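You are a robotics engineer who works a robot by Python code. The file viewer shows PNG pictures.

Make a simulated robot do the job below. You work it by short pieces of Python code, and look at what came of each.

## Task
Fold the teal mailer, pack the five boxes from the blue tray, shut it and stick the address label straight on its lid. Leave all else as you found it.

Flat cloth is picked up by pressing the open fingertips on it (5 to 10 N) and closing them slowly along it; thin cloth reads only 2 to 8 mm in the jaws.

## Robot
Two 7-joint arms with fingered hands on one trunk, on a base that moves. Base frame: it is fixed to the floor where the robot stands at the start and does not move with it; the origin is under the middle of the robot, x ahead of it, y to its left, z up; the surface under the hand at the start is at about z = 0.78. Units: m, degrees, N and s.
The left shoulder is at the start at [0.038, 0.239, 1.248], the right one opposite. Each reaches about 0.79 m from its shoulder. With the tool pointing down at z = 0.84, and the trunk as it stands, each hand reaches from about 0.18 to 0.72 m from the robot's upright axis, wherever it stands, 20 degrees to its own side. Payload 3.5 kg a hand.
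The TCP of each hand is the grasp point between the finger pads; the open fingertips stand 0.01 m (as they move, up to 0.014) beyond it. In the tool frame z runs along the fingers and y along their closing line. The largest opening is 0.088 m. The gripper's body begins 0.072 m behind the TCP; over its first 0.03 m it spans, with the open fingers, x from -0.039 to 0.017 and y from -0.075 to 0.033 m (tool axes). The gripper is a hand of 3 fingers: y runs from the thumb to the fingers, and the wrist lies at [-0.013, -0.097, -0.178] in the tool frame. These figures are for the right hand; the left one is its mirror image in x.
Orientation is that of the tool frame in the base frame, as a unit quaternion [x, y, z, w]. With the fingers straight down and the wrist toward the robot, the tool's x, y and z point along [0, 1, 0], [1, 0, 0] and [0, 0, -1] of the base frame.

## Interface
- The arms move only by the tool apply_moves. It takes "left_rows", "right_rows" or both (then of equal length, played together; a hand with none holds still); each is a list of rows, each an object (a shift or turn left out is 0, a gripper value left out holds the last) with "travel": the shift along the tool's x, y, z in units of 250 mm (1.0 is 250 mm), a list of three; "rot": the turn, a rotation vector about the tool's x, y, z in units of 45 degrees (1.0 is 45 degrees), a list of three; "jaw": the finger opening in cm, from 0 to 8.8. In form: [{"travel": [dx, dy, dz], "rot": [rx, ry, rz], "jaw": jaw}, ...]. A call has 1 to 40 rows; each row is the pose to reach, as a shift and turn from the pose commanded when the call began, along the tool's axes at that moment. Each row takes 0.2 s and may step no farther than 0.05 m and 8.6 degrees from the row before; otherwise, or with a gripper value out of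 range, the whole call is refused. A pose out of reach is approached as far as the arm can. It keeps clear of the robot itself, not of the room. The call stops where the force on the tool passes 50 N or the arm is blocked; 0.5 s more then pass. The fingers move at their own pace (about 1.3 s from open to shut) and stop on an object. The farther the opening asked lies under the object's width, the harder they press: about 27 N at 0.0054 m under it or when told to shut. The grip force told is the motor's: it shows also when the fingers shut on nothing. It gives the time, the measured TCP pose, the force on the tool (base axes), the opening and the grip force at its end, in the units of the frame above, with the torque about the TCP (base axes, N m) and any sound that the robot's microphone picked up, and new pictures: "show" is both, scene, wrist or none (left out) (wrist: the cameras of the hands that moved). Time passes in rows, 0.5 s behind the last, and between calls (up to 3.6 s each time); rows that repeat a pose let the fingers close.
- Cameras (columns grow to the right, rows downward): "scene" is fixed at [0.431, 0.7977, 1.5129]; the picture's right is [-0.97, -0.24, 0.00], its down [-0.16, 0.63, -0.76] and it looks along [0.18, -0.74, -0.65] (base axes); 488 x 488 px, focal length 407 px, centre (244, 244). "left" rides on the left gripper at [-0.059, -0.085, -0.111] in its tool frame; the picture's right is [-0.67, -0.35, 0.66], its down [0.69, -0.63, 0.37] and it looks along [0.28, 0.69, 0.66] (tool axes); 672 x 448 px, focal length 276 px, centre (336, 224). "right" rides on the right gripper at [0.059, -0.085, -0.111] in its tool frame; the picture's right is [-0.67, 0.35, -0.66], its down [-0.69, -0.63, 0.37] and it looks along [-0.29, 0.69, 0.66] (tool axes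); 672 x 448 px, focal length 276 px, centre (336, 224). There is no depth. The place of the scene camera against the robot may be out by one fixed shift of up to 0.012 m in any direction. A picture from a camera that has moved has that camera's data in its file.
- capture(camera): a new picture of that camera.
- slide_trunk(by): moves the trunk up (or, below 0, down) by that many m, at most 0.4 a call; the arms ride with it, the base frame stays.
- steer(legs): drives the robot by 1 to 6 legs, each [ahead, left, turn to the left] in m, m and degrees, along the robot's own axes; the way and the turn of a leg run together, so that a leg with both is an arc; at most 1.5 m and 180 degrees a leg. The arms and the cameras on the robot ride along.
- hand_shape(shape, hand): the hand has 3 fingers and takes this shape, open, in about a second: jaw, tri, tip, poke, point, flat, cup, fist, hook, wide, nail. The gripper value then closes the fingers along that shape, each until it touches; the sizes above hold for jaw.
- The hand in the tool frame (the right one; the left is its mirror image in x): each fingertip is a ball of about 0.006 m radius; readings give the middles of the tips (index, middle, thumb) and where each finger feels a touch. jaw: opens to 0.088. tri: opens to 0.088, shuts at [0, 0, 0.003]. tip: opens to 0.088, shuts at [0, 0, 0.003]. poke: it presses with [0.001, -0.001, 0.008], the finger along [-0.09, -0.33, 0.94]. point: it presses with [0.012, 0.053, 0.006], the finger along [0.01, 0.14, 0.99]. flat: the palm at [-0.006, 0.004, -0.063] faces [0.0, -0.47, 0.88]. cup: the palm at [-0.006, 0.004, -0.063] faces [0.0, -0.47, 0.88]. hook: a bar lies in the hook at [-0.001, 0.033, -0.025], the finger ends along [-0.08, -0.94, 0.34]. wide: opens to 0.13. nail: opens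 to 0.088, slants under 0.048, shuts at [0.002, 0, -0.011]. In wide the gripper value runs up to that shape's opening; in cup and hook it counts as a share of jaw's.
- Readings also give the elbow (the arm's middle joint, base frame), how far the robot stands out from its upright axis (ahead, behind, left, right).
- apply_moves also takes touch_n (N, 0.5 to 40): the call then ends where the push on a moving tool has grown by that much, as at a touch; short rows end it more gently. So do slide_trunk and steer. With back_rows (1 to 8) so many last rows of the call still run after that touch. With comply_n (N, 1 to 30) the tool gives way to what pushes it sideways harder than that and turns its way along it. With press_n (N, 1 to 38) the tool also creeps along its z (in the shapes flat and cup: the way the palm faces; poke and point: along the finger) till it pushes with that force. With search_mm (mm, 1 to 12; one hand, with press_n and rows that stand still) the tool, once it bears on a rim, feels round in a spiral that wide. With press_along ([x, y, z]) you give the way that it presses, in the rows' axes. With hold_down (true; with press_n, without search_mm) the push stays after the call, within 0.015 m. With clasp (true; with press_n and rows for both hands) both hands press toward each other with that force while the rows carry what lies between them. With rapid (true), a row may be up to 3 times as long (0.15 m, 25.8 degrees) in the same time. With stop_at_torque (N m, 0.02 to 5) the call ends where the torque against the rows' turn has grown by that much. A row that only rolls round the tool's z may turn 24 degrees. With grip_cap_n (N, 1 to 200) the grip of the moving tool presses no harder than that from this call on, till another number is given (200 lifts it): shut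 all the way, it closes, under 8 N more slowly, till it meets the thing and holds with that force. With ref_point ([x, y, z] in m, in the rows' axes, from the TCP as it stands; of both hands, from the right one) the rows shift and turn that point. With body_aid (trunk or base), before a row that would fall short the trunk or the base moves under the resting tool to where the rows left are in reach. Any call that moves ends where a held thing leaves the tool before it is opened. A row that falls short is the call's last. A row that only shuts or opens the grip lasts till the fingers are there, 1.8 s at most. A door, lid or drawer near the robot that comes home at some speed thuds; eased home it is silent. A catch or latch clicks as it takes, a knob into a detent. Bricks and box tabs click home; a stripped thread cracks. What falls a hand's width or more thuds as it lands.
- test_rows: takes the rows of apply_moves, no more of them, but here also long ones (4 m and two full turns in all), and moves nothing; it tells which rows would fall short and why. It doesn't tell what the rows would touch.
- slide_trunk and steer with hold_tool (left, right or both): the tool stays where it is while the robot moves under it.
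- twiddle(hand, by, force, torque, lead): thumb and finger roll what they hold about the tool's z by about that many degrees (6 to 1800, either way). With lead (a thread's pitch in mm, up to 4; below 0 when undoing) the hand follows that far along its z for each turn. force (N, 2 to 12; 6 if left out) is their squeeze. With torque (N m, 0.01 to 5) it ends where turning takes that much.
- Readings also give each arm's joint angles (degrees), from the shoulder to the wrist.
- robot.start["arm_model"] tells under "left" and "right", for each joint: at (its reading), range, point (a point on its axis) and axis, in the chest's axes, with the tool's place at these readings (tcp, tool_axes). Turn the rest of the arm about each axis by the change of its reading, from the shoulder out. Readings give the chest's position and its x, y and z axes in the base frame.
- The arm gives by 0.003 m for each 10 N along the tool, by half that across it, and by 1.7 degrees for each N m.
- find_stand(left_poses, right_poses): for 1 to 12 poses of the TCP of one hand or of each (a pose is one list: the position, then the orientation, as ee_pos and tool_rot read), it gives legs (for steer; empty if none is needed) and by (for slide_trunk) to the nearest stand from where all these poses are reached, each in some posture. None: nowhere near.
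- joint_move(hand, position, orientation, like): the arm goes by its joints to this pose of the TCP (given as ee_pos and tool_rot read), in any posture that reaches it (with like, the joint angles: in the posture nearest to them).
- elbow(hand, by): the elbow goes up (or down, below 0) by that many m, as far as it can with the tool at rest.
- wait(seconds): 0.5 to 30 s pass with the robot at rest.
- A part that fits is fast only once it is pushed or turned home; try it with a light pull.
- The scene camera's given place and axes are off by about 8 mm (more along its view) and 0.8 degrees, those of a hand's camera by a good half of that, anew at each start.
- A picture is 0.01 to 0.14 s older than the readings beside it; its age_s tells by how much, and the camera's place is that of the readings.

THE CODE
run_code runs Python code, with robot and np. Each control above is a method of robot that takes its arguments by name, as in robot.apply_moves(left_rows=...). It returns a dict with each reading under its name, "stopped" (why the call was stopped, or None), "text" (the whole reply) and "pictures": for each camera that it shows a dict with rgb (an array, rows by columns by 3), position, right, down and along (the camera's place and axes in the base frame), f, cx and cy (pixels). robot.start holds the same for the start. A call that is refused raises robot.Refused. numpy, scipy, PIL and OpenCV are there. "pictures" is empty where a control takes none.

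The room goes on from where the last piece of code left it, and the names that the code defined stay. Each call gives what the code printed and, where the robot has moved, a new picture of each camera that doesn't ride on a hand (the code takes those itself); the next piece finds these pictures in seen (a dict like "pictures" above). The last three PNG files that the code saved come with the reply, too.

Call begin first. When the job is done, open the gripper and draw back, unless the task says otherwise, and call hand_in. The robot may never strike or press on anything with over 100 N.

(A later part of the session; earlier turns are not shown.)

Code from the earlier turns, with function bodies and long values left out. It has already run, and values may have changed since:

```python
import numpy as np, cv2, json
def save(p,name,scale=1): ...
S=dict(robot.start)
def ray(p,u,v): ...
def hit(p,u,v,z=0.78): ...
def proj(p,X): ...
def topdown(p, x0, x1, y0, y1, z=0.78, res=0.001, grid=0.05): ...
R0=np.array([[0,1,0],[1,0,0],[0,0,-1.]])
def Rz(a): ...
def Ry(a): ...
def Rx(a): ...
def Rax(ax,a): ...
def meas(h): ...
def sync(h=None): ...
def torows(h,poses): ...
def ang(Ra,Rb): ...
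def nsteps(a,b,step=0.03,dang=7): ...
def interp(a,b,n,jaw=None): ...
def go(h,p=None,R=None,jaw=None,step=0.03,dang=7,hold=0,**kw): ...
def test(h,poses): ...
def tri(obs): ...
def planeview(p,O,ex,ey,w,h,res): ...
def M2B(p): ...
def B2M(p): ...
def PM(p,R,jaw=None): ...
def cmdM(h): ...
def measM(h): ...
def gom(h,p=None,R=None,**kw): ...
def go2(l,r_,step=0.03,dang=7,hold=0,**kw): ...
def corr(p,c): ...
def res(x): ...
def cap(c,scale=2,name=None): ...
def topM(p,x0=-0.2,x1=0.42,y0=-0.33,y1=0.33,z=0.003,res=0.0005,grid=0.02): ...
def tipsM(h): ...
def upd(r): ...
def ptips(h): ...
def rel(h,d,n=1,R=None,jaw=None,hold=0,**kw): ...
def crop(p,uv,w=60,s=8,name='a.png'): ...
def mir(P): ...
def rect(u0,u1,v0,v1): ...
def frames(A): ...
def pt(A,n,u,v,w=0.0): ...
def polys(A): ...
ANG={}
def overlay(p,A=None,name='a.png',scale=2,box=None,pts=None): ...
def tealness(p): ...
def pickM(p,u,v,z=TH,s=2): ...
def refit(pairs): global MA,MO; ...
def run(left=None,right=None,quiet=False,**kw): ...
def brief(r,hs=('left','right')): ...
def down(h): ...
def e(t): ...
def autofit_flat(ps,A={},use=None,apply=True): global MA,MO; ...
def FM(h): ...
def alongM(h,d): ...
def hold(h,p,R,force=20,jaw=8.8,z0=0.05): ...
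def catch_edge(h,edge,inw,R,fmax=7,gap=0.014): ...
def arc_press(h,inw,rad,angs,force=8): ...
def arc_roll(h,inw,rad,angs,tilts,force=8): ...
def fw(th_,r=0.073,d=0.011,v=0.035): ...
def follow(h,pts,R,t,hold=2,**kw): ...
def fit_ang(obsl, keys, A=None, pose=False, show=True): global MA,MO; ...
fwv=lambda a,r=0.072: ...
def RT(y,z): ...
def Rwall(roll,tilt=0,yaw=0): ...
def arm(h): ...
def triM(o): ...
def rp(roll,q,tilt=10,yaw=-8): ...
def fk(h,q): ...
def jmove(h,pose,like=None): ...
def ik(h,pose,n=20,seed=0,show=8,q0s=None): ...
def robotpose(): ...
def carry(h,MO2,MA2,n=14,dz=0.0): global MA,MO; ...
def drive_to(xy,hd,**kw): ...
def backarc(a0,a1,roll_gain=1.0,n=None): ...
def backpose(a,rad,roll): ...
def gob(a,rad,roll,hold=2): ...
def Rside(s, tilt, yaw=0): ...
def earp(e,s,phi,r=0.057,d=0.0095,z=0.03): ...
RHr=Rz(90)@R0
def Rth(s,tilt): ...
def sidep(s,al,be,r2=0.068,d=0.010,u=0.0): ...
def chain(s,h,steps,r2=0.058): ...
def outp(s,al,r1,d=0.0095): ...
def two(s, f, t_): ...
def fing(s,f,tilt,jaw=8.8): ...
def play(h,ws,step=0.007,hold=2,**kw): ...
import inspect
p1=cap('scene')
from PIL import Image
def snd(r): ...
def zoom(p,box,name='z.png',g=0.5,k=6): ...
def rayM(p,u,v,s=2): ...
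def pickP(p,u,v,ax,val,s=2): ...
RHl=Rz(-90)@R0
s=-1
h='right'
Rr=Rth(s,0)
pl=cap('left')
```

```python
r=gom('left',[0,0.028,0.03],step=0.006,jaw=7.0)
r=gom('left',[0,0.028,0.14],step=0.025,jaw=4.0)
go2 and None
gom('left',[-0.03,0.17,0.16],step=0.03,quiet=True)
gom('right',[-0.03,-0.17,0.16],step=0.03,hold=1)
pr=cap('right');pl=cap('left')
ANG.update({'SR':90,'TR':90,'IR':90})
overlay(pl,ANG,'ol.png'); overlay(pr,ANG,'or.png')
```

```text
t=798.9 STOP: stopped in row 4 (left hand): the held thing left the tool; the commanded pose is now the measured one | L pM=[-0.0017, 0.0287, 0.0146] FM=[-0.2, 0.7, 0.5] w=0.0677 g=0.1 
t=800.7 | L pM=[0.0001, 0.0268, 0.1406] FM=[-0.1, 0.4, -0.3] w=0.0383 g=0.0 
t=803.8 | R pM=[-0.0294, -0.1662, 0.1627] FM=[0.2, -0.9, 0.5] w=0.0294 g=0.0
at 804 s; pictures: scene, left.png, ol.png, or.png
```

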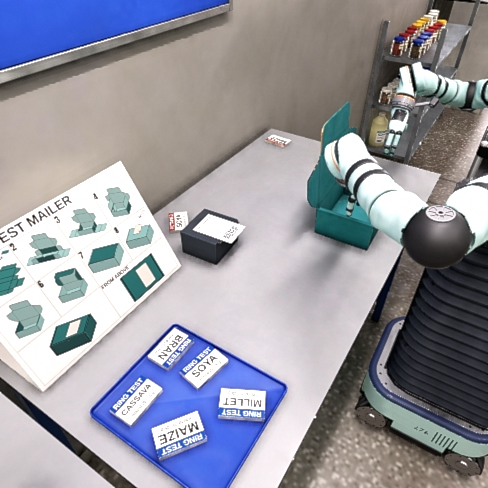

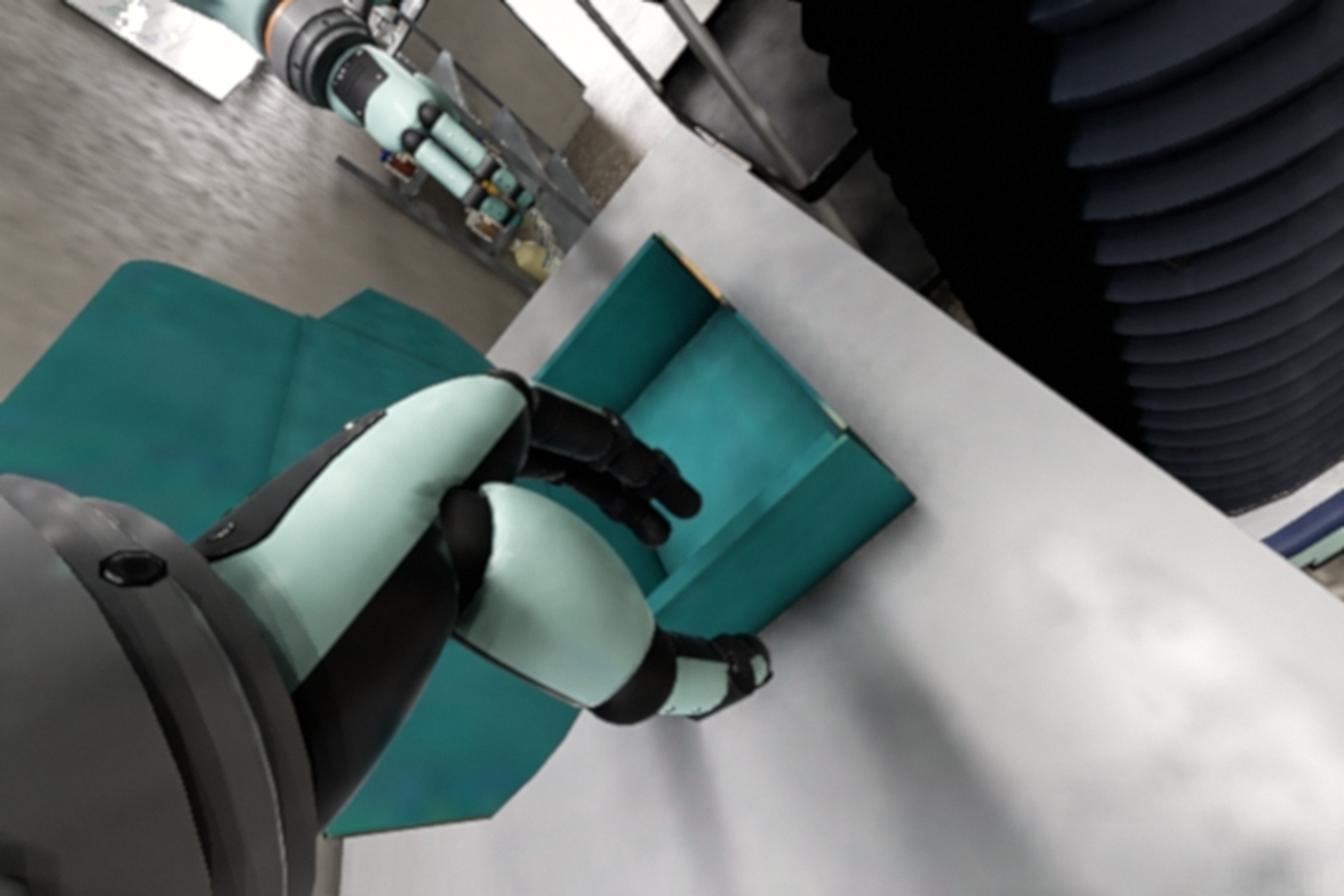

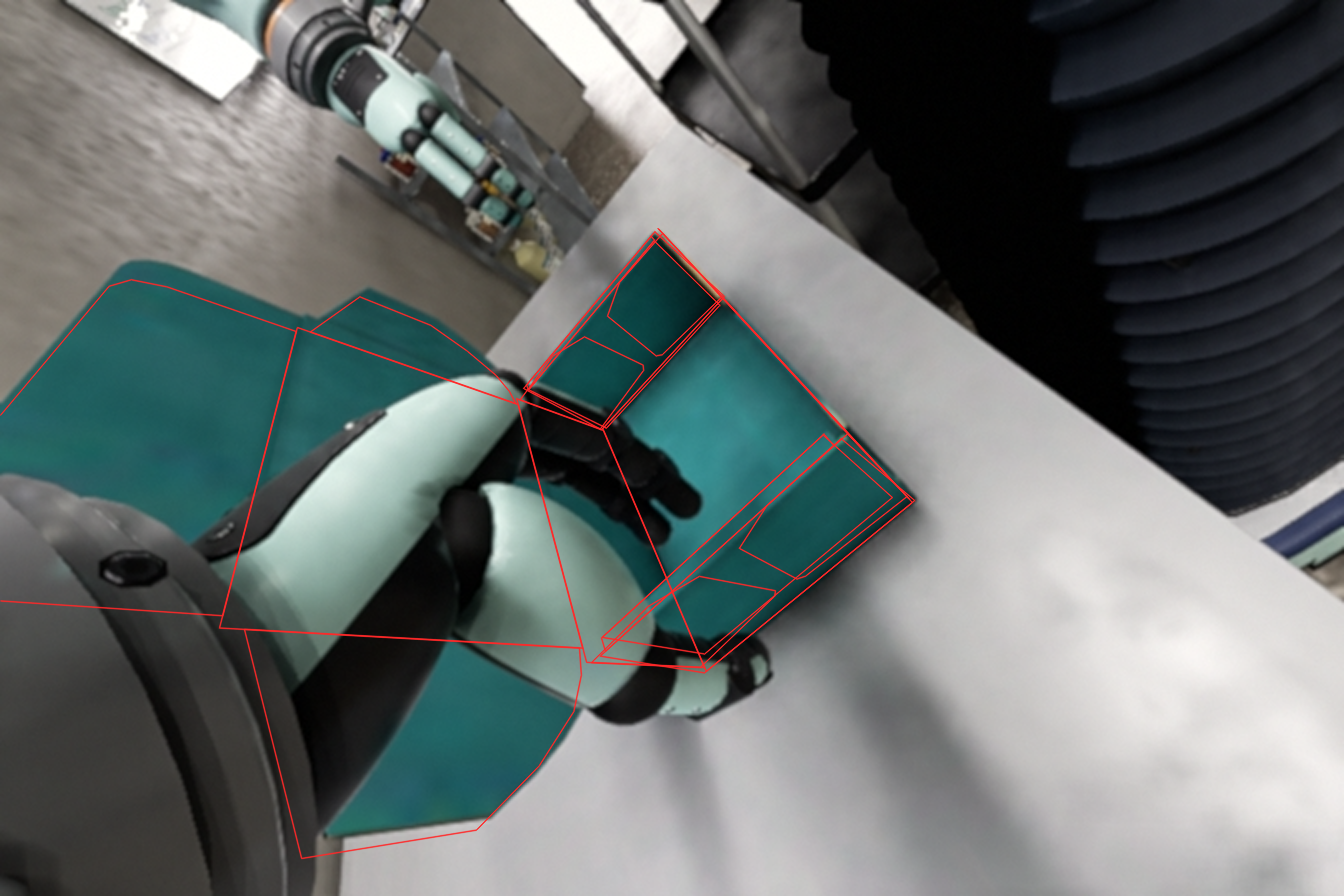

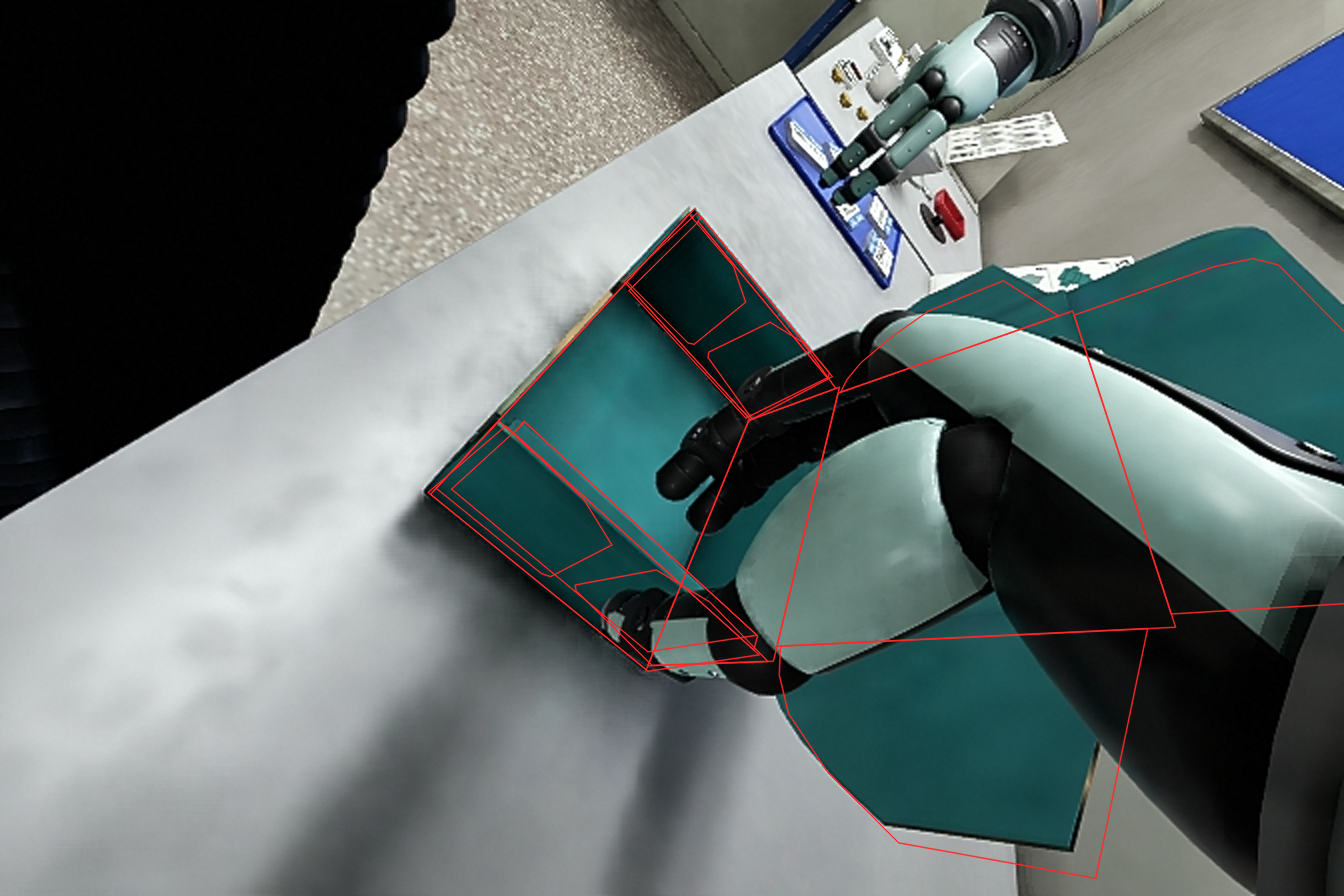

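```python
gom('right',[-0.075,-0.30,0.20],RHr,step=0.03,jaw=3.0,quiet=True)
gom('left',[-0.05,0.20,0.20],RHl,step=0.03,quiet=True)
print(S['left_joint angles'],S['right_joint angles'])
drive_to(M2B([-0.405,0.52,0])[:2],-18.3)
pl=cap('left'); pr=cap('right'); ps=cap('scene')
```

```text
[39.6, 90.1, -34.7, 123.9, 138.6, -71.4, -33.6] [20.7, 73.9, -6.8, 127.3, 135.4, -93.3, -16.5]
t=809.0 | L pM=[-0.0479, 0.7589, 0.2] FM=[0.1, -0.6, -0.1] w=0.0386 g=0.0 | R pM=[-0.0732, 0.2598, 0.2002] FM=[0.0, -0.7, 0.5] w=0.0299 g=0.0 
[0.0989, 0.3707, -18.5] [-0.406  0.506  0.   ]
at 809 s; pictures: scene, left.png, right.png, scene.png
```

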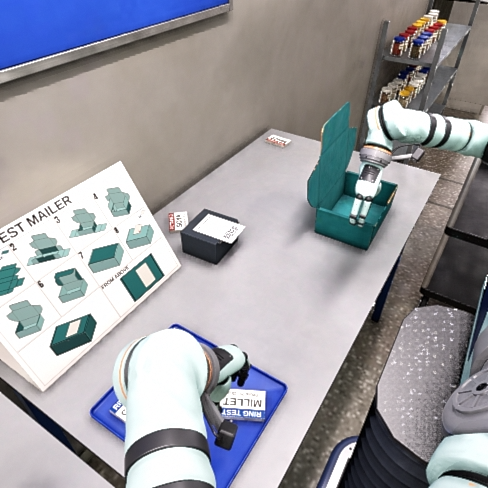

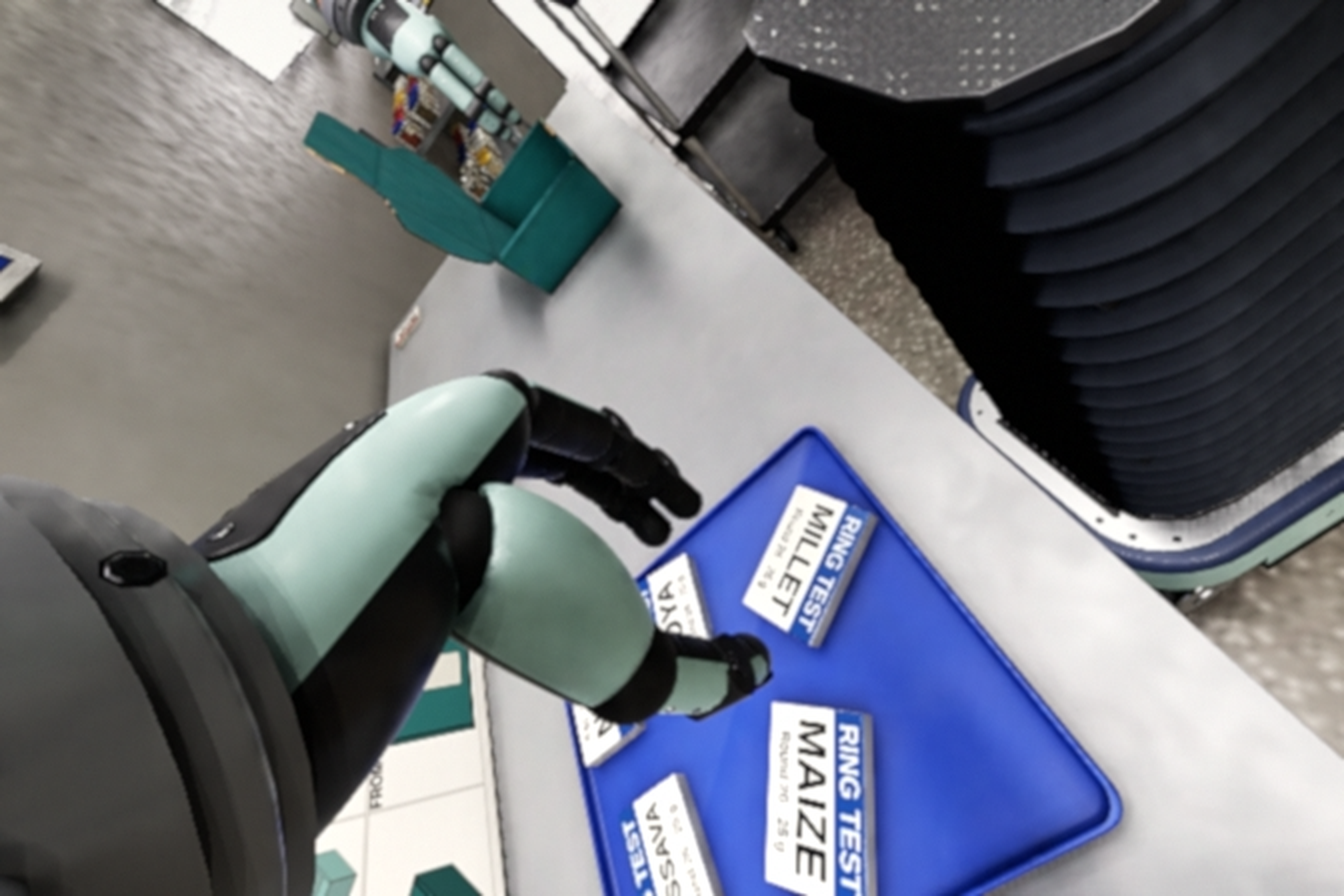

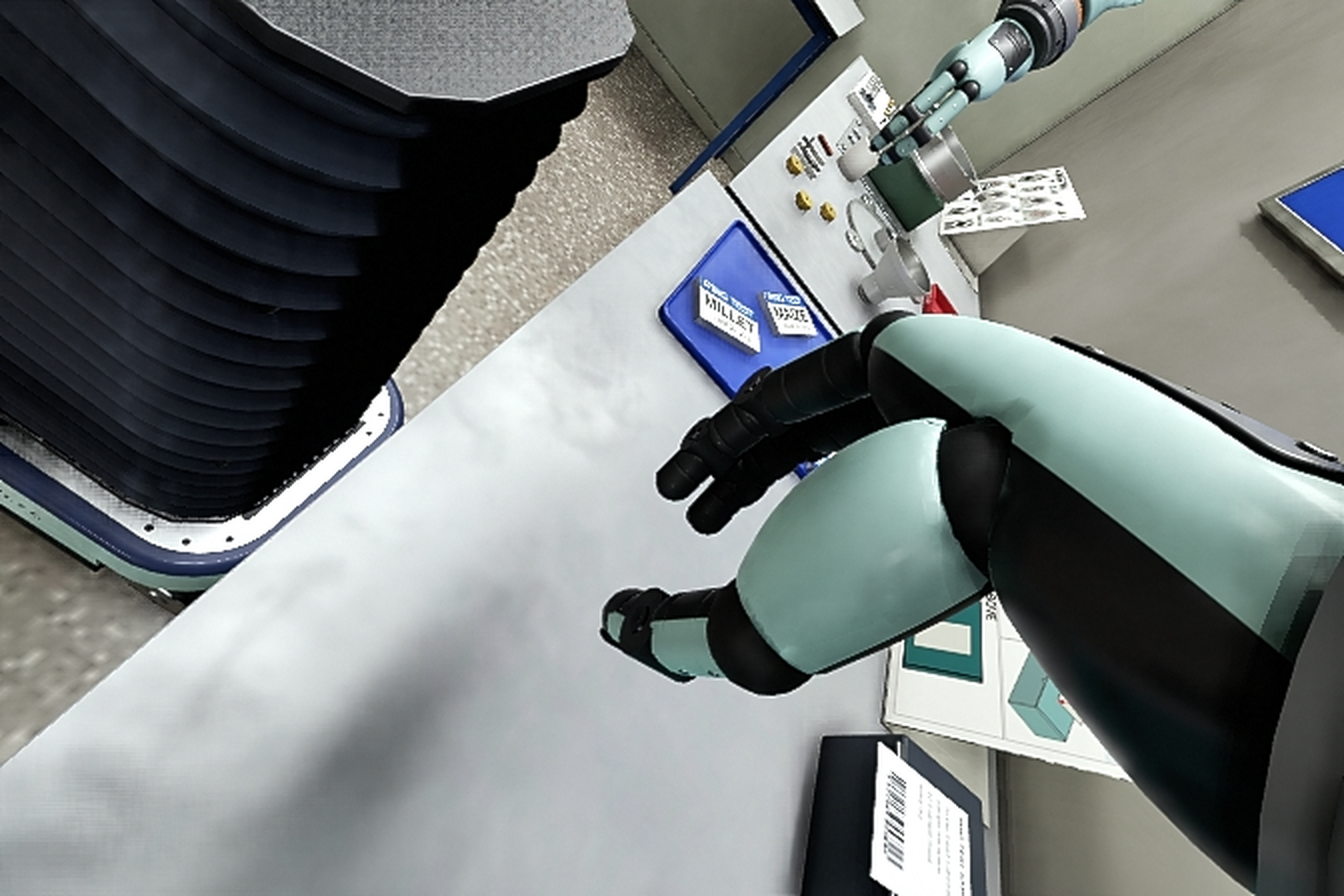

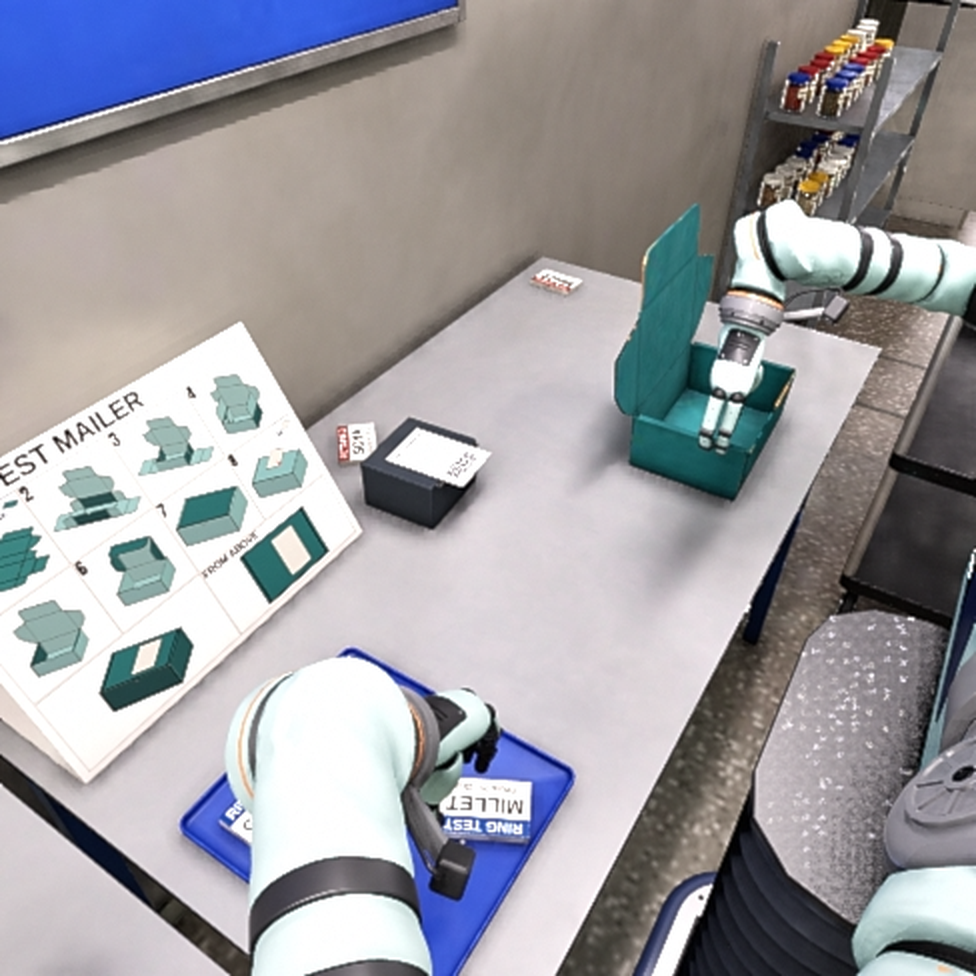

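```python
T0=pl
gom('left',[0.13,0.84,0.17],RHl,step=0.03,hold=1)
T1=cap('left',name='t1.png')
gom('left',[0.17,0.76,0.13],RHl,step=0.03,hold=1)
T2=cap('left',name='t2.png')
print(S['left_joint angles'])
```

```text
t=811.2 | L pM=[0.1301, 0.8383, 0.1694] FM=[-0.4, -0.6, -0.5] w=0.0386 g=0.0 
t=812.7 | L pM=[0.1701, 0.7584, 0.1304] FM=[-1.1, 0.1, -0.4] w=0.0386 g=0.1 
[63.7, 50.3, -46.1, 59.4, 135.7, -96.1, -46.7]
at 813 s; pictures: scene, t1.png, t2.png
```

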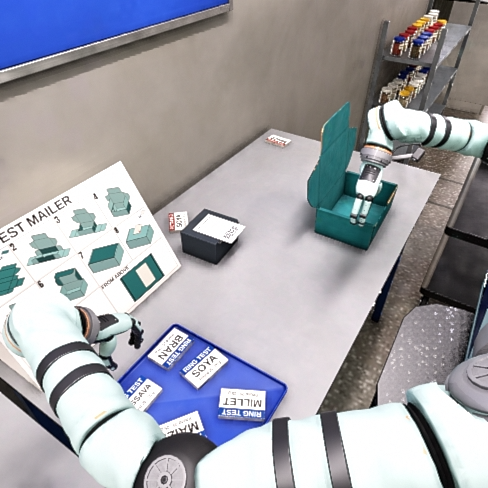

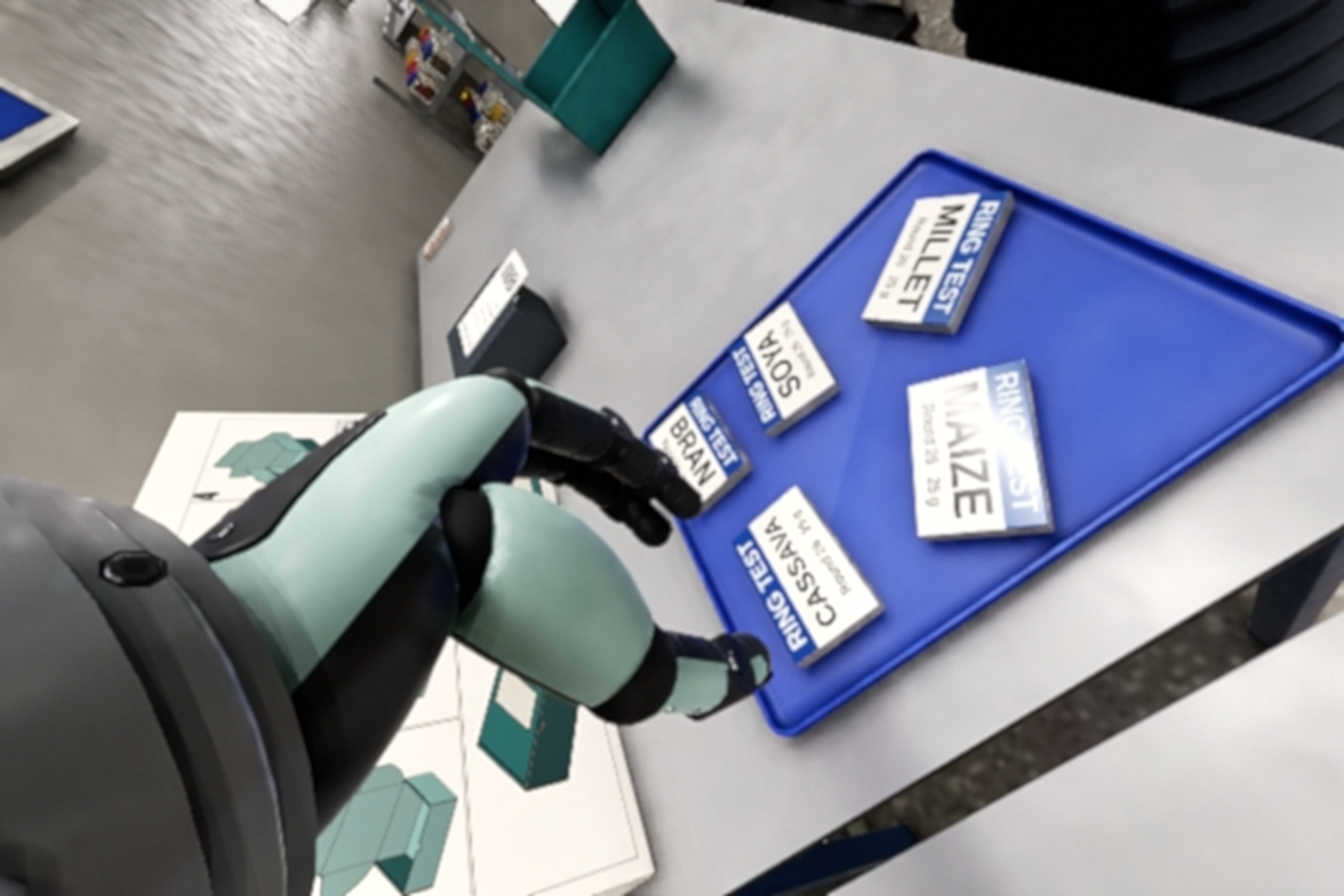

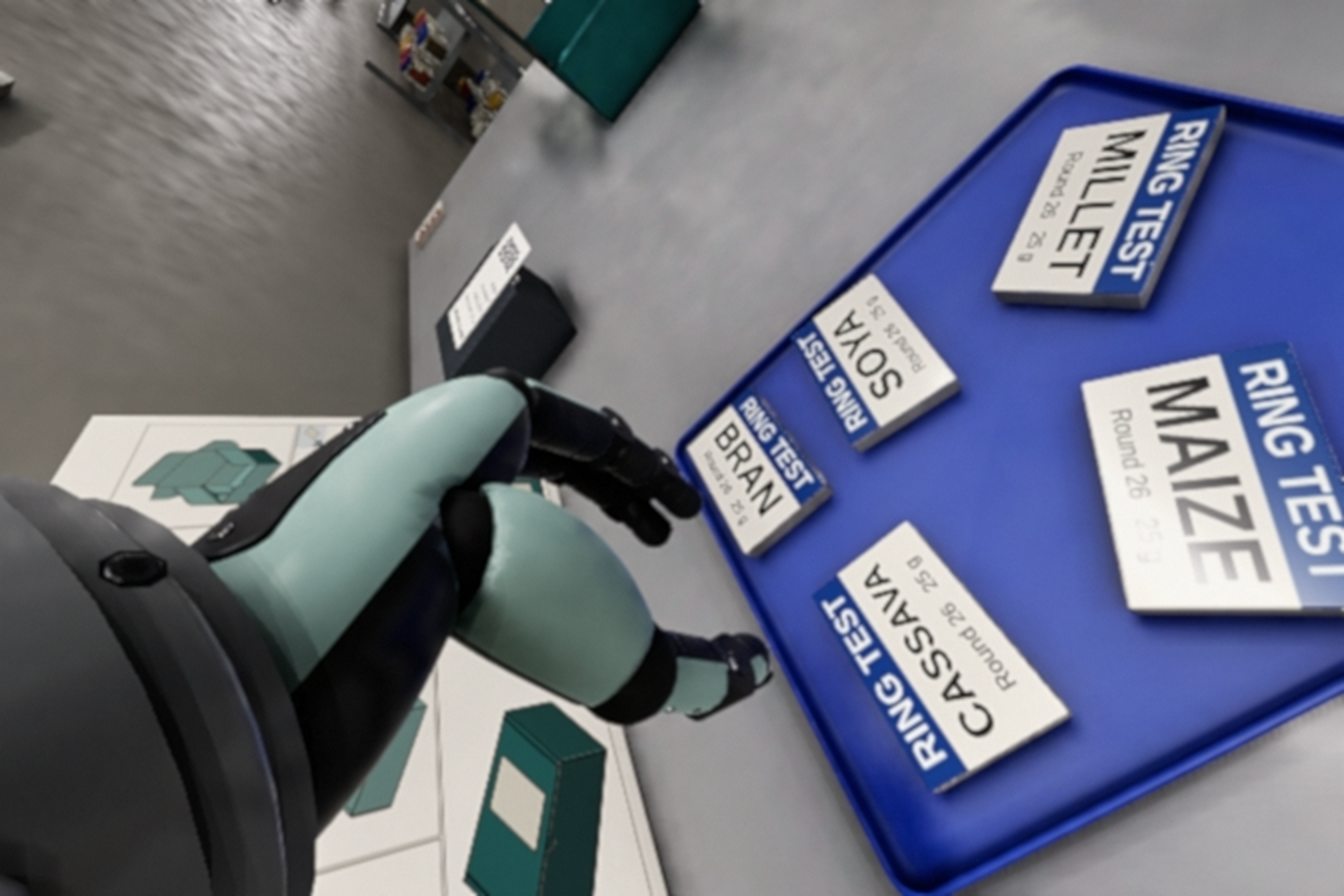

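```python
C2={'MILLET':[(1062,129),(1222,106),(1142,292),(991,290)],'SOYA':[(872,273),(958,381),(853,443),(793,336)],'BRAN':[(753,383),(829,486),(747,554),(686,447)],'CASSAVA':[(906,520),(1070,713),(935,791),(815,594)],'MAIZE':[(1081,383),(1290,342),None,(1129,609)]}
C1={'MILLET':[(917,199),(1008,191),(950,324),(863,317)],'SOYA':[(786,301),(836,382),(767,431),(727,355)],'BRAN':[(697,393),(746,461),None,(648,437)],'CASSAVA':[(795,486),(882,606),(800,665),(733,540)],'MAIZE':[(907,387),(1022,360),(1046,528),(918,537)]}
for k in C1:
    for a,b in zip(C1[k],C2[k]):
        if a and b: print(k, triM([(T1,*a),(T2,*b)]))
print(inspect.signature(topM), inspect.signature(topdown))
```

```text
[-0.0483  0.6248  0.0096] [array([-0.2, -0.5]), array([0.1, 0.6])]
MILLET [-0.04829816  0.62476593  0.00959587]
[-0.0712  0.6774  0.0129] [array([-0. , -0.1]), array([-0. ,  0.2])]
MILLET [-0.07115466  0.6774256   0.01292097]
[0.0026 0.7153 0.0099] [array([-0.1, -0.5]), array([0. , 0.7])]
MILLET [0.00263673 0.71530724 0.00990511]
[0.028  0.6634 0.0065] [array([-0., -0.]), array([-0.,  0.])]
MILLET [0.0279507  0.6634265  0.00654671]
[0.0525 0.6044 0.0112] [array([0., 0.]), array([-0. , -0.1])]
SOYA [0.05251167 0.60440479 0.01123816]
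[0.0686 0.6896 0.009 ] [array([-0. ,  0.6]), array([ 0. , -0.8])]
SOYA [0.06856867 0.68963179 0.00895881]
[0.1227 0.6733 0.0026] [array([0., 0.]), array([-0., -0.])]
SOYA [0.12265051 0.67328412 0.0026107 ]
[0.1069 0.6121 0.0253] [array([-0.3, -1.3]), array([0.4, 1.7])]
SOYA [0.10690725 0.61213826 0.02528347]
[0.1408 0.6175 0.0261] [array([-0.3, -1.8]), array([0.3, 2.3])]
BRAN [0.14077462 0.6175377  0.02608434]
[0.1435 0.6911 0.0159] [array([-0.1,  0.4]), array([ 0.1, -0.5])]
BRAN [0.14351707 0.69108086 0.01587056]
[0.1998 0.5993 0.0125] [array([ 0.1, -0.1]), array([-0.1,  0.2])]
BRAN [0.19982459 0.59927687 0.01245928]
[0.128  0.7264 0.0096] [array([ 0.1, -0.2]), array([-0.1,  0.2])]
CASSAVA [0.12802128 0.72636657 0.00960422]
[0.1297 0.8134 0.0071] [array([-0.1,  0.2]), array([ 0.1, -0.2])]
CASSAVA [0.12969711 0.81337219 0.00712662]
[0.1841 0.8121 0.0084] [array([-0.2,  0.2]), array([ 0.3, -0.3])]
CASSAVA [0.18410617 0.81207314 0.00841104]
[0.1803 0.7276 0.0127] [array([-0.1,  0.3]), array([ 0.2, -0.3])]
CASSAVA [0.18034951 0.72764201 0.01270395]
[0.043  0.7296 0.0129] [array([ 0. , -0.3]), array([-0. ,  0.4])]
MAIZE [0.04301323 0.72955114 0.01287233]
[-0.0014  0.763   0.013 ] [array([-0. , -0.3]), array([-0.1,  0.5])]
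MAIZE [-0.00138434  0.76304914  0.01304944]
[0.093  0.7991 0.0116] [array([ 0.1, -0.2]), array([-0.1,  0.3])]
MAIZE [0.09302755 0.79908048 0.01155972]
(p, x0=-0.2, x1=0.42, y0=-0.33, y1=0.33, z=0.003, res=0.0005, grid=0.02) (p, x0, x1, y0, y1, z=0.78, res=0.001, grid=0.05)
at 813 s; pictures: none, as the robot has not moved
```

```python
C0={'MILLET':[(797,485),(870,513),(810,643),(743,602)],'MAIZE':[(772,701),(865,713),None,(766,880)]}
for k in C0:
    for a,b,c in zip(C1[k],C2[k],C0[k]):
        if a and b and c: triM([(T1,*a),(T2,*b),(T0,*c)])
triM([(T1,863,317),(T2,991,290),(T0,743,602),(p1,441,775)])
triM([(T1,917,199),(T2,1062,129),(T0,797,485),(p1,532,781)])
triM([(T1,907,387),(T2,1081,383),(T0,772,701),(p1,396,822)])
triM([(T1,882,606),(T2,1070,713),(p1,261,848)])
triM([(T1,836,382),(T2,958,381),(p1,396,775)])
zoom(T2,(480,120,600,180),'z1.png',g=1,k=8)
```

```text
[-0.0461  0.6284  0.0136] [array([-0.8, -0.2]), array([0.6, 0.3]), array([0.3, 0. ])]
[-0.071   0.6774  0.0132] [array([-0.3, -0.2]), array([-0.3,  0.1]), array([0.3, 0.2])]
[0.0034 0.716  0.012 ] [array([-0.8, -0.6]), array([-0.4,  0.4]), array([0.9, 0.5])]
[0.0294 0.6675 0.012 ] [array([-0.8,  0.1]), array([ 0.4, -0.2]), array([0.5, 0.1])]
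[0.0429 0.7286 0.0118] [array([-0.1, -0.4]), array([-0.7,  0.2]), array([0.5, 0.5])]
[-0.0022  0.7615  0.0107] [array([ 0.1, -0.6]), array([-1.7,  0.1]), array([0.6, 0.8])]
[0.0931 0.7986 0.0111] [array([-0.2, -0.4]), array([-0.8, -0.1]), array([0.5, 0.7])]
[0.03   0.67   0.0147] [array([-0.9,  0.3]), array([ 1.1, -0.1]), array([-0.2,  1.7]), array([ 1.3, -0.2])]
[-0.0457  0.6299  0.0146] [array([-0.6, -0.1]), array([1.3, 0.2]), array([0.3, 0.7]), array([ 0.4, -0.6])]
[0.0427 0.7292 0.0117] [array([ 0.4, -0.2]), array([0.2, 0.5]), array([0.9, 0.9]), array([ 0.3, -1.1])]
[0.1292 0.8146 0.0128] [array([-1.2, -0.1]), array([0.9, 0.7]), array([0.3, 0.4])]
[0.069  0.6935 0.014 ] [array([-0.4,  0.7]), array([ 1. , -0.6]), array([ 0.1, -0.2])]
at 813 s; pictures: z1.png
```

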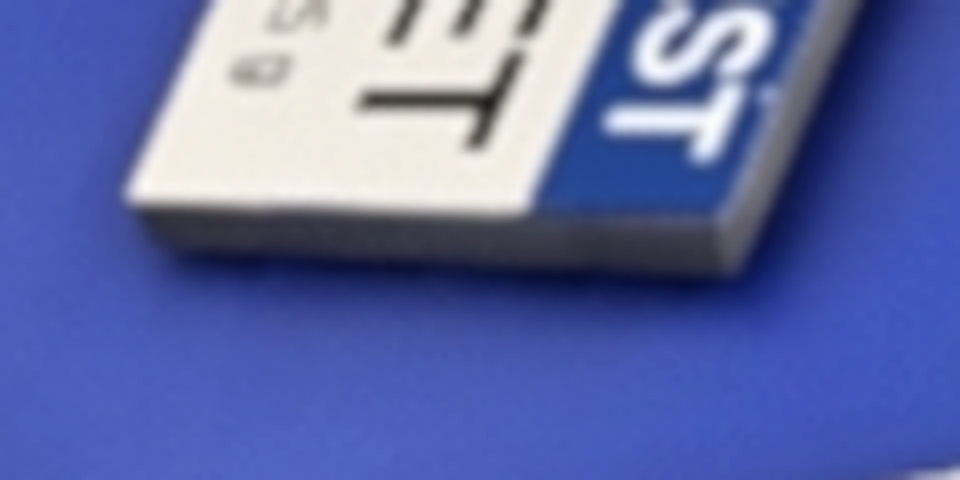

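```python
top=pickP(T2,1142,292,2,0.013); o,d=rayM(T2,1144,308); t=np.dot(top[:2]-o[:2],d[:2])/np.dot(d[:2],d[:2]); print(top,o+t*d)
from scipy.optimize import least_squares
def fitrect(pts,L=0.085,W=0.055):
    # pts: list of (idx,xy); idx order: around the rectangle
    best=None
    for sg in (1,-1):
      for first in (0,1):
        base=np.array([[-1,-1],[1,-1],[1,1],[-1,1]])*[L/2,sg*W/2]
        base=np.roll(base,-first,axis=0)
        for a0 in (0,90,180,270):
            def res(x):
                c,s_=np.cos(np.radians(x[2])),np.sin(np.radians(x[2])); Rm=np.array([[c,-s_],[s_,c]])
                return np.concatenate([x[:2]+Rm@base[i]-q for i,q in pts])
            m=np.mean([q for i,q in pts],axis=0)
            f=least_squares(res,[m[0],m[1],a0])
            if best is None or f.cost<best.cost: best=f
    x=best.x.copy(); x[2]=(x[2]+90)%180-90
    return x,np.sqrt(2*best.cost/len(pts))
BOX={}
for k in C1:
    pts=[]
    for P_,C in ((T1,C1),(T2,C2),(T0,C0)):
        if k in C:
            for i,a in enumerate(C[k]):
                if a: pts.append((i,pickP(P_,*a,2,0.013)[:2]))
    x,e=fitrect(pts); BOX[k]=x; print(k,np.round(x,4),round(e,4))
    q=[pickP(T2,*a,2,0.013)[:2] for a in C2[k] if a]; print('   sides',[round(float(np.linalg.norm(q[i]-q[i-1])),4) for i in range(len(q))])
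print([pickP(T1,*a,2,0.012) for a in [(928,150),(1344,320),(783,738),(640,435)]])
```

```text
[0.0035 0.7164 0.013 ] [0.00360266 0.7163136  0.00154285]
MILLET [-2.10000e-02  6.72500e-01  2.77581e+01] 0.001
   sides [0.0869, 0.056, 0.0843, 0.0552]
SOYA [ 0.0877  0.6447 80.0221] 0.0019
   sides [0.0537, 0.0881, 0.0537, 0.0846]
BRAN [ 0.1718  0.645  88.9415] 0.0023
   sides [0.0581, 0.0883, 0.0555, 0.0883]
CASSAVA [ 0.1547  0.771  88.8755] 0.0013
   sides [0.0531, 0.0863, 0.0536, 0.0848]
MAIZE [4.56000e-02 7.80500e-01 5.38705e+01] 0.0011
   sides [0.0859, 0.0556, 0.1014]
[array([-0.0767,  0.6029,  0.012 ]), array([-0.0731,  0.8351,  0.012 ]), array([0.2103, 0.8369, 0.012 ]), array([0.2059, 0.59  , 0.012 ])]
at 813 s; pictures: none, as the robot has not moved
```

```python
h='left'
def Rbox(k): 
    yaw=BOX[k][2]-90
    if yaw<-100: yaw+=180
    return Rz(yaw)@R0@Rx(0)
def boxcorn(x,z=0.013):
    c,s_=np.cos(np.radians(x[2])),np.sin(np.radians(x[2])); Rm=np.array([[c,-s_],[s_,c]])
    return [np.append(x[:2]+Rm@(np.array(b)*[0.0425,0.0275]),z) for b in [[-1,-1],[1,-1],[1,1],[-1,1]]]
from PIL import ImageDraw
def projM(p,P,s=2):
    Pb=M2B(P); d=Pb-np.array(p['position']); z=d@np.array(p['along'])
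    return ((p['cx']+p['f']*(d@np.array(p['right']))/z)*s,(p['cy']+p['f']*(d@np.array(p['down']))/z)*s)
def drawpolys(p,polys,name,s=2):
    im=Image.fromarray(p['rgb']); im=im.resize((im.width*s,im.height*s),Image.LANCZOS); dr=ImageDraw.Draw(im)
    for poly in polys:
        q=[projM(p,P,s) for P in poly]; dr.line(q+q[:1],fill=(255,0,0),width=1)
    im.save(name)
k='MILLET'; R=Rbox(k)
gom(h,[BOX[k][0],BOX[k][1],0.11],R,jaw=7.2,step=0.03,quiet=True)
gom(h,[BOX[k][0],BOX[k][1],0.045],R,jaw=7.2,step=0.02,hold=1); ptips(h); print(S['left_fingertips'],S['left_joint angles'])
pl=cap('left'); drawpolys(pl,[boxcorn(BOX[j]) for j in BOX],'left.png')
```

```text
t=816.3 | L pM=[-0.0209, 0.6718, 0.0438] FM=[-0.1, 0.7, 0.4] w=0.0731 g=0.1 
left tips [[-0.0055, 0.6323, 0.0393], [0.008, 0.6388, 0.0393], [-0.0415, 0.7099, 0.0428]] touch None
[[-0.0046, 0.0422, 0.0043], [0.0104, 0.0427, 0.0044], [-0.0006, -0.0433, 0.0012]] [35.9, 65.6, -53.1, 122.1, 75.7, -52.6, 11.6]
at 816 s; pictures: scene, left.png
```

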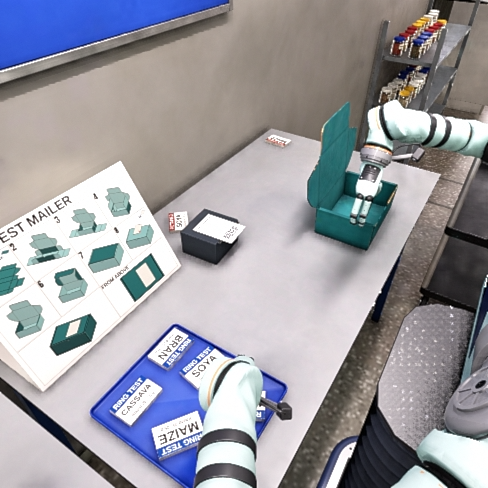

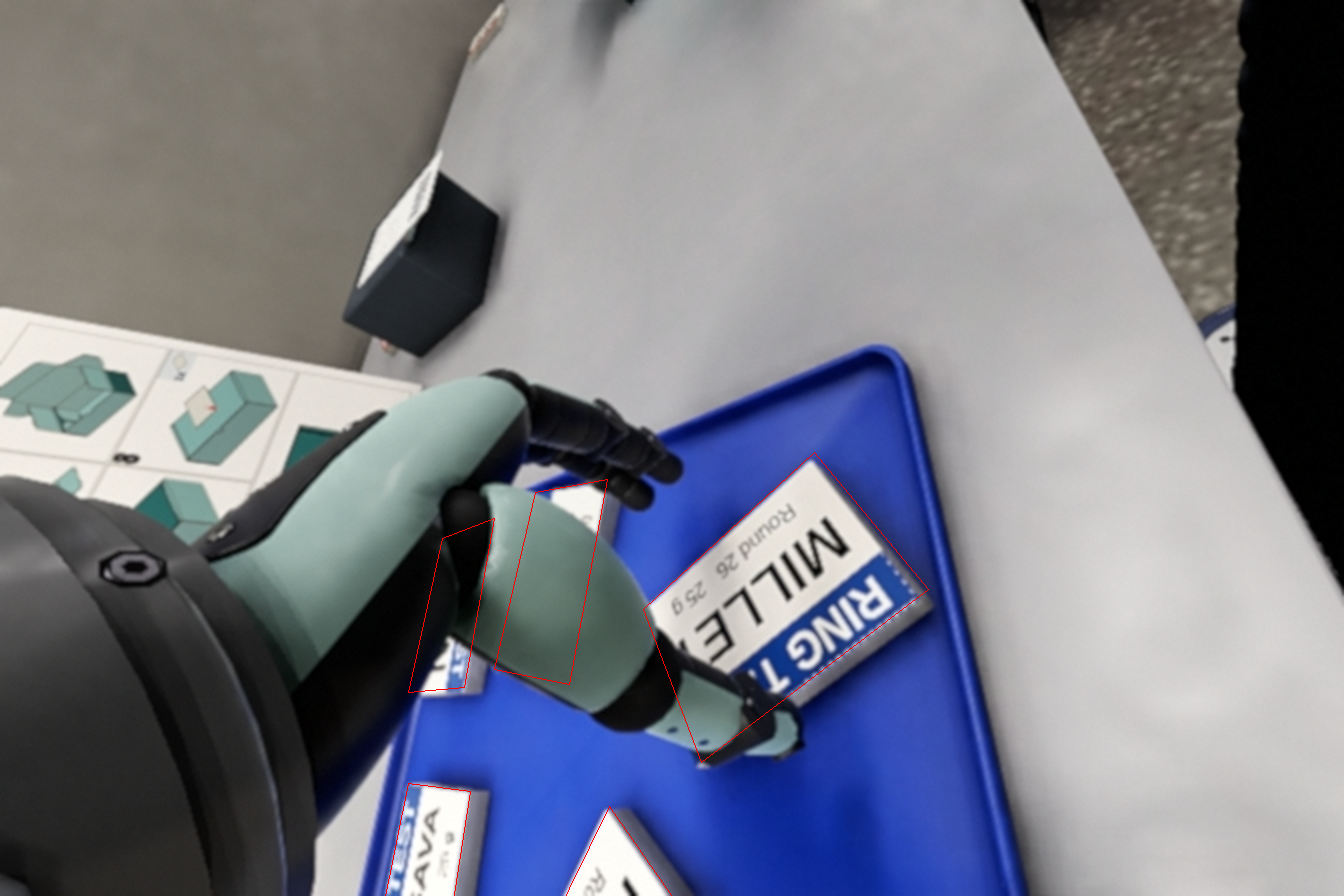

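```python
def pickbox(k,jaw=7.2,off=(0,0),zf=None):
    R=Rbox(k)@Rx(-2); c=np.array([BOX[k][0]+off[0],BOX[k][1]+off[1]])
    gom(h,[c[0],c[1],0.045],R,jaw=jaw,step=0.02,quiet=True)
    gom(h,[c[0],c[1],0.022],R,jaw=jaw,step=0.008,hold=1,quiet=True)
    r=gom(h,[c[0],c[1],0.008],R,jaw=jaw,step=0.002,touch_n=2.5); ptips(h)
    z=measM(h)[0][2]
    if z>0.0145: print('stopped high',z); return False
    gom(h,[c[0],c[1],z+0.0008],R,jaw=jaw,hold=1,quiet=True)
    r=gom(h,[c[0],c[1],z+0.0008],R,jaw=4.5,hold=5,grip_cap_n=12); ptips(h)
    if not 0.05<S['left_width']<0.058: print('bad width'); return False
    r=gom(h,[c[0],c[1],0.03],R,step=0.005,hold=1); 
    if r['stopped']: return False
    r=gom(h,[c[0],c[1],0.07],R,step=0.015,hold=1); ptips(h)
    return True
print(pickbox('MILLET'))
pl=cap('left')
```

```text
t=819.8 STOP: stopped in row 7 (left hand): the force on the tool changed by as much as was asked; the commanded pose now lies on the row's line, as far along as th | L pM=[-0.0208, 0.6727, 0.0137] FM=[0.7, 0.0, 0.7] w=0.0728 g=0.0 
left tips [[-0.0051, 0.6332, 0.0107], [0.0084, 0.6397, 0.0106], [-0.0416, 0.7106, 0.0112]] touch [None, None, [-0.0448, 0.7126, 0.0041]]
t=821.5 | L pM=[-0.0214, 0.6737, 0.0151] FM=[-0.0, 0.7, 2.1] w=0.0489 g=12.0 
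left tips [[-0.0115, 0.644, 0.0135], [0.0023, 0.6511, 0.0135], [-0.0362, 0.7011, 0.0126]] touch [[-0.0139, 0.6475, 0.0134], [0.0006, 0.6551, 0.0128], [-0.0357, 0.699, 0.0098]]
bad width
False
at 822 s; pictures: scene, left.png
```

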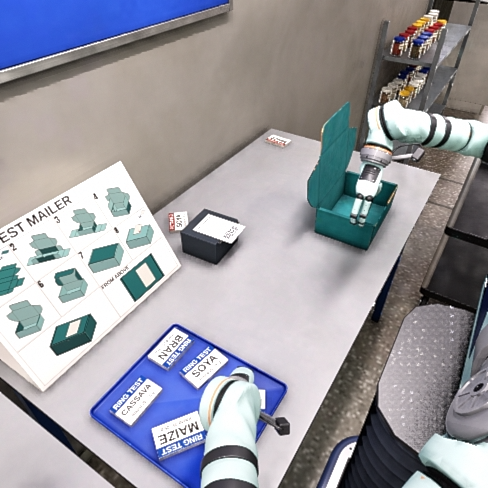

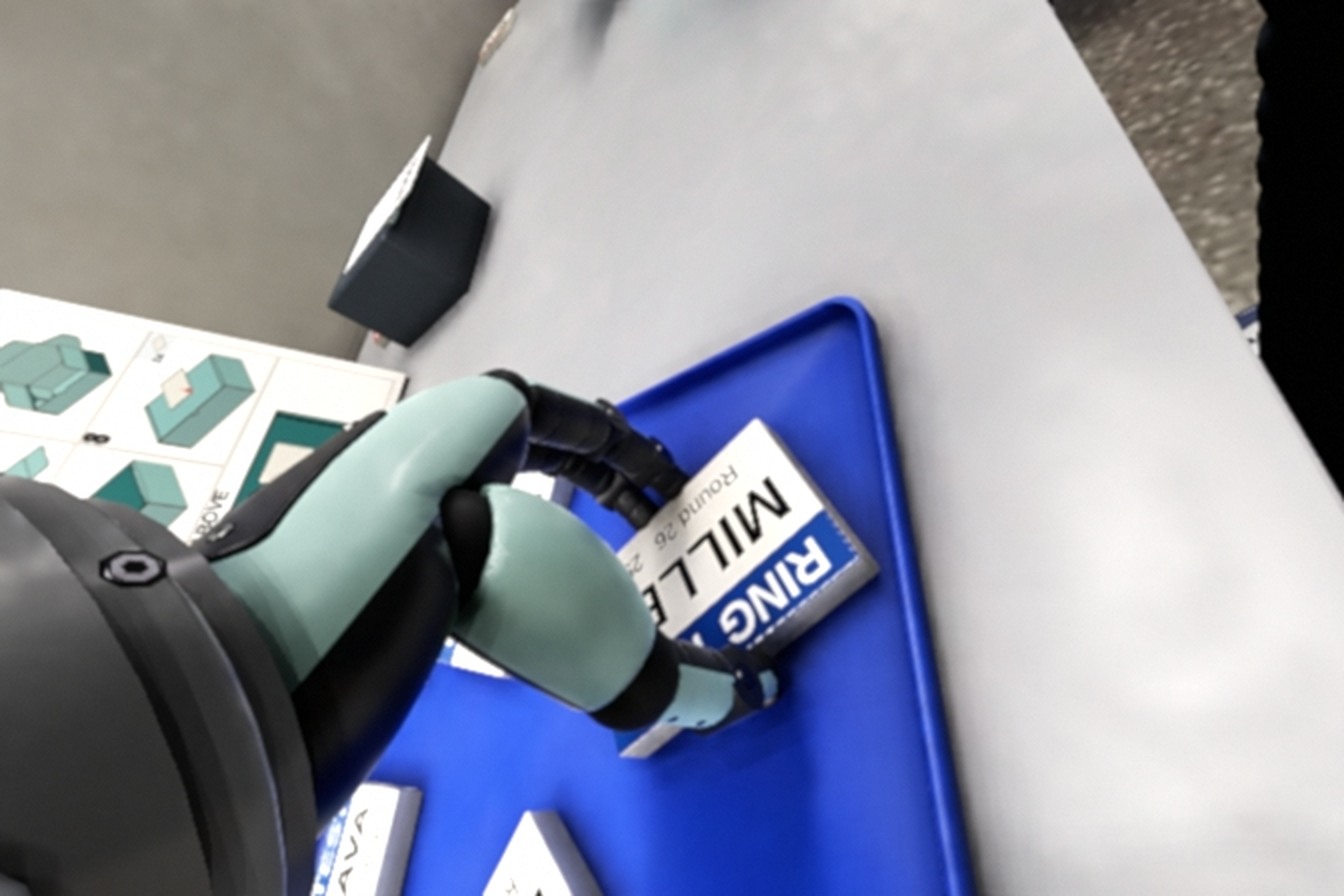

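```python
R=Rbox(k)@Rx(-1); c=BOX[k][:2]
r=gom(h,[c[0],c[1],0.0145],R,jaw=6.8,hold=3); ptips(h)
r=gom(h,[c[0],c[1],0.0122],R,jaw=6.8,hold=2); ptips(h)
r=gom(h,[c[0],c[1],0.0122],R,jaw=4.8,hold=5,grip_cap_n=10); ptips(h)
pl=cap('left')
```

```text
t=822.7 | L pM=[-0.0205, 0.6724, 0.0136] FM=[-0.1, 0.1, 0.2] w=0.0691 g=0.0 
left tips [[-0.0063, 0.6344, 0.0114], [0.007, 0.6417, 0.0125], [-0.0405, 0.7091, 0.0089]] touch None
t=823.8 | L pM=[-0.0206, 0.6716, 0.0134] FM=[0.1, 0.2, 0.7] w=0.0681 g=0.0 
left tips [[-0.0064, 0.6337, 0.0109], [0.007, 0.641, 0.0118], [-0.0401, 0.7076, 0.0095]] touch [None, None, [-0.0436, 0.7097, 0.0032]]
t=826.2 | L pM=[-0.0217, 0.6709, 0.0136] FM=[-0.2, 0.5, 2.6] w=0.0502 g=10.0 
left tips [[-0.0112, 0.6412, 0.0098], [0.001, 0.6471, 0.0109], [-0.0366, 0.6983, 0.0105]] touch [[-0.0134, 0.6444, 0.0095], [-0.0011, 0.6509, 0.0105], [-0.0364, 0.697, 0.0088]]
at 826 s; pictures: scene, left.png
```

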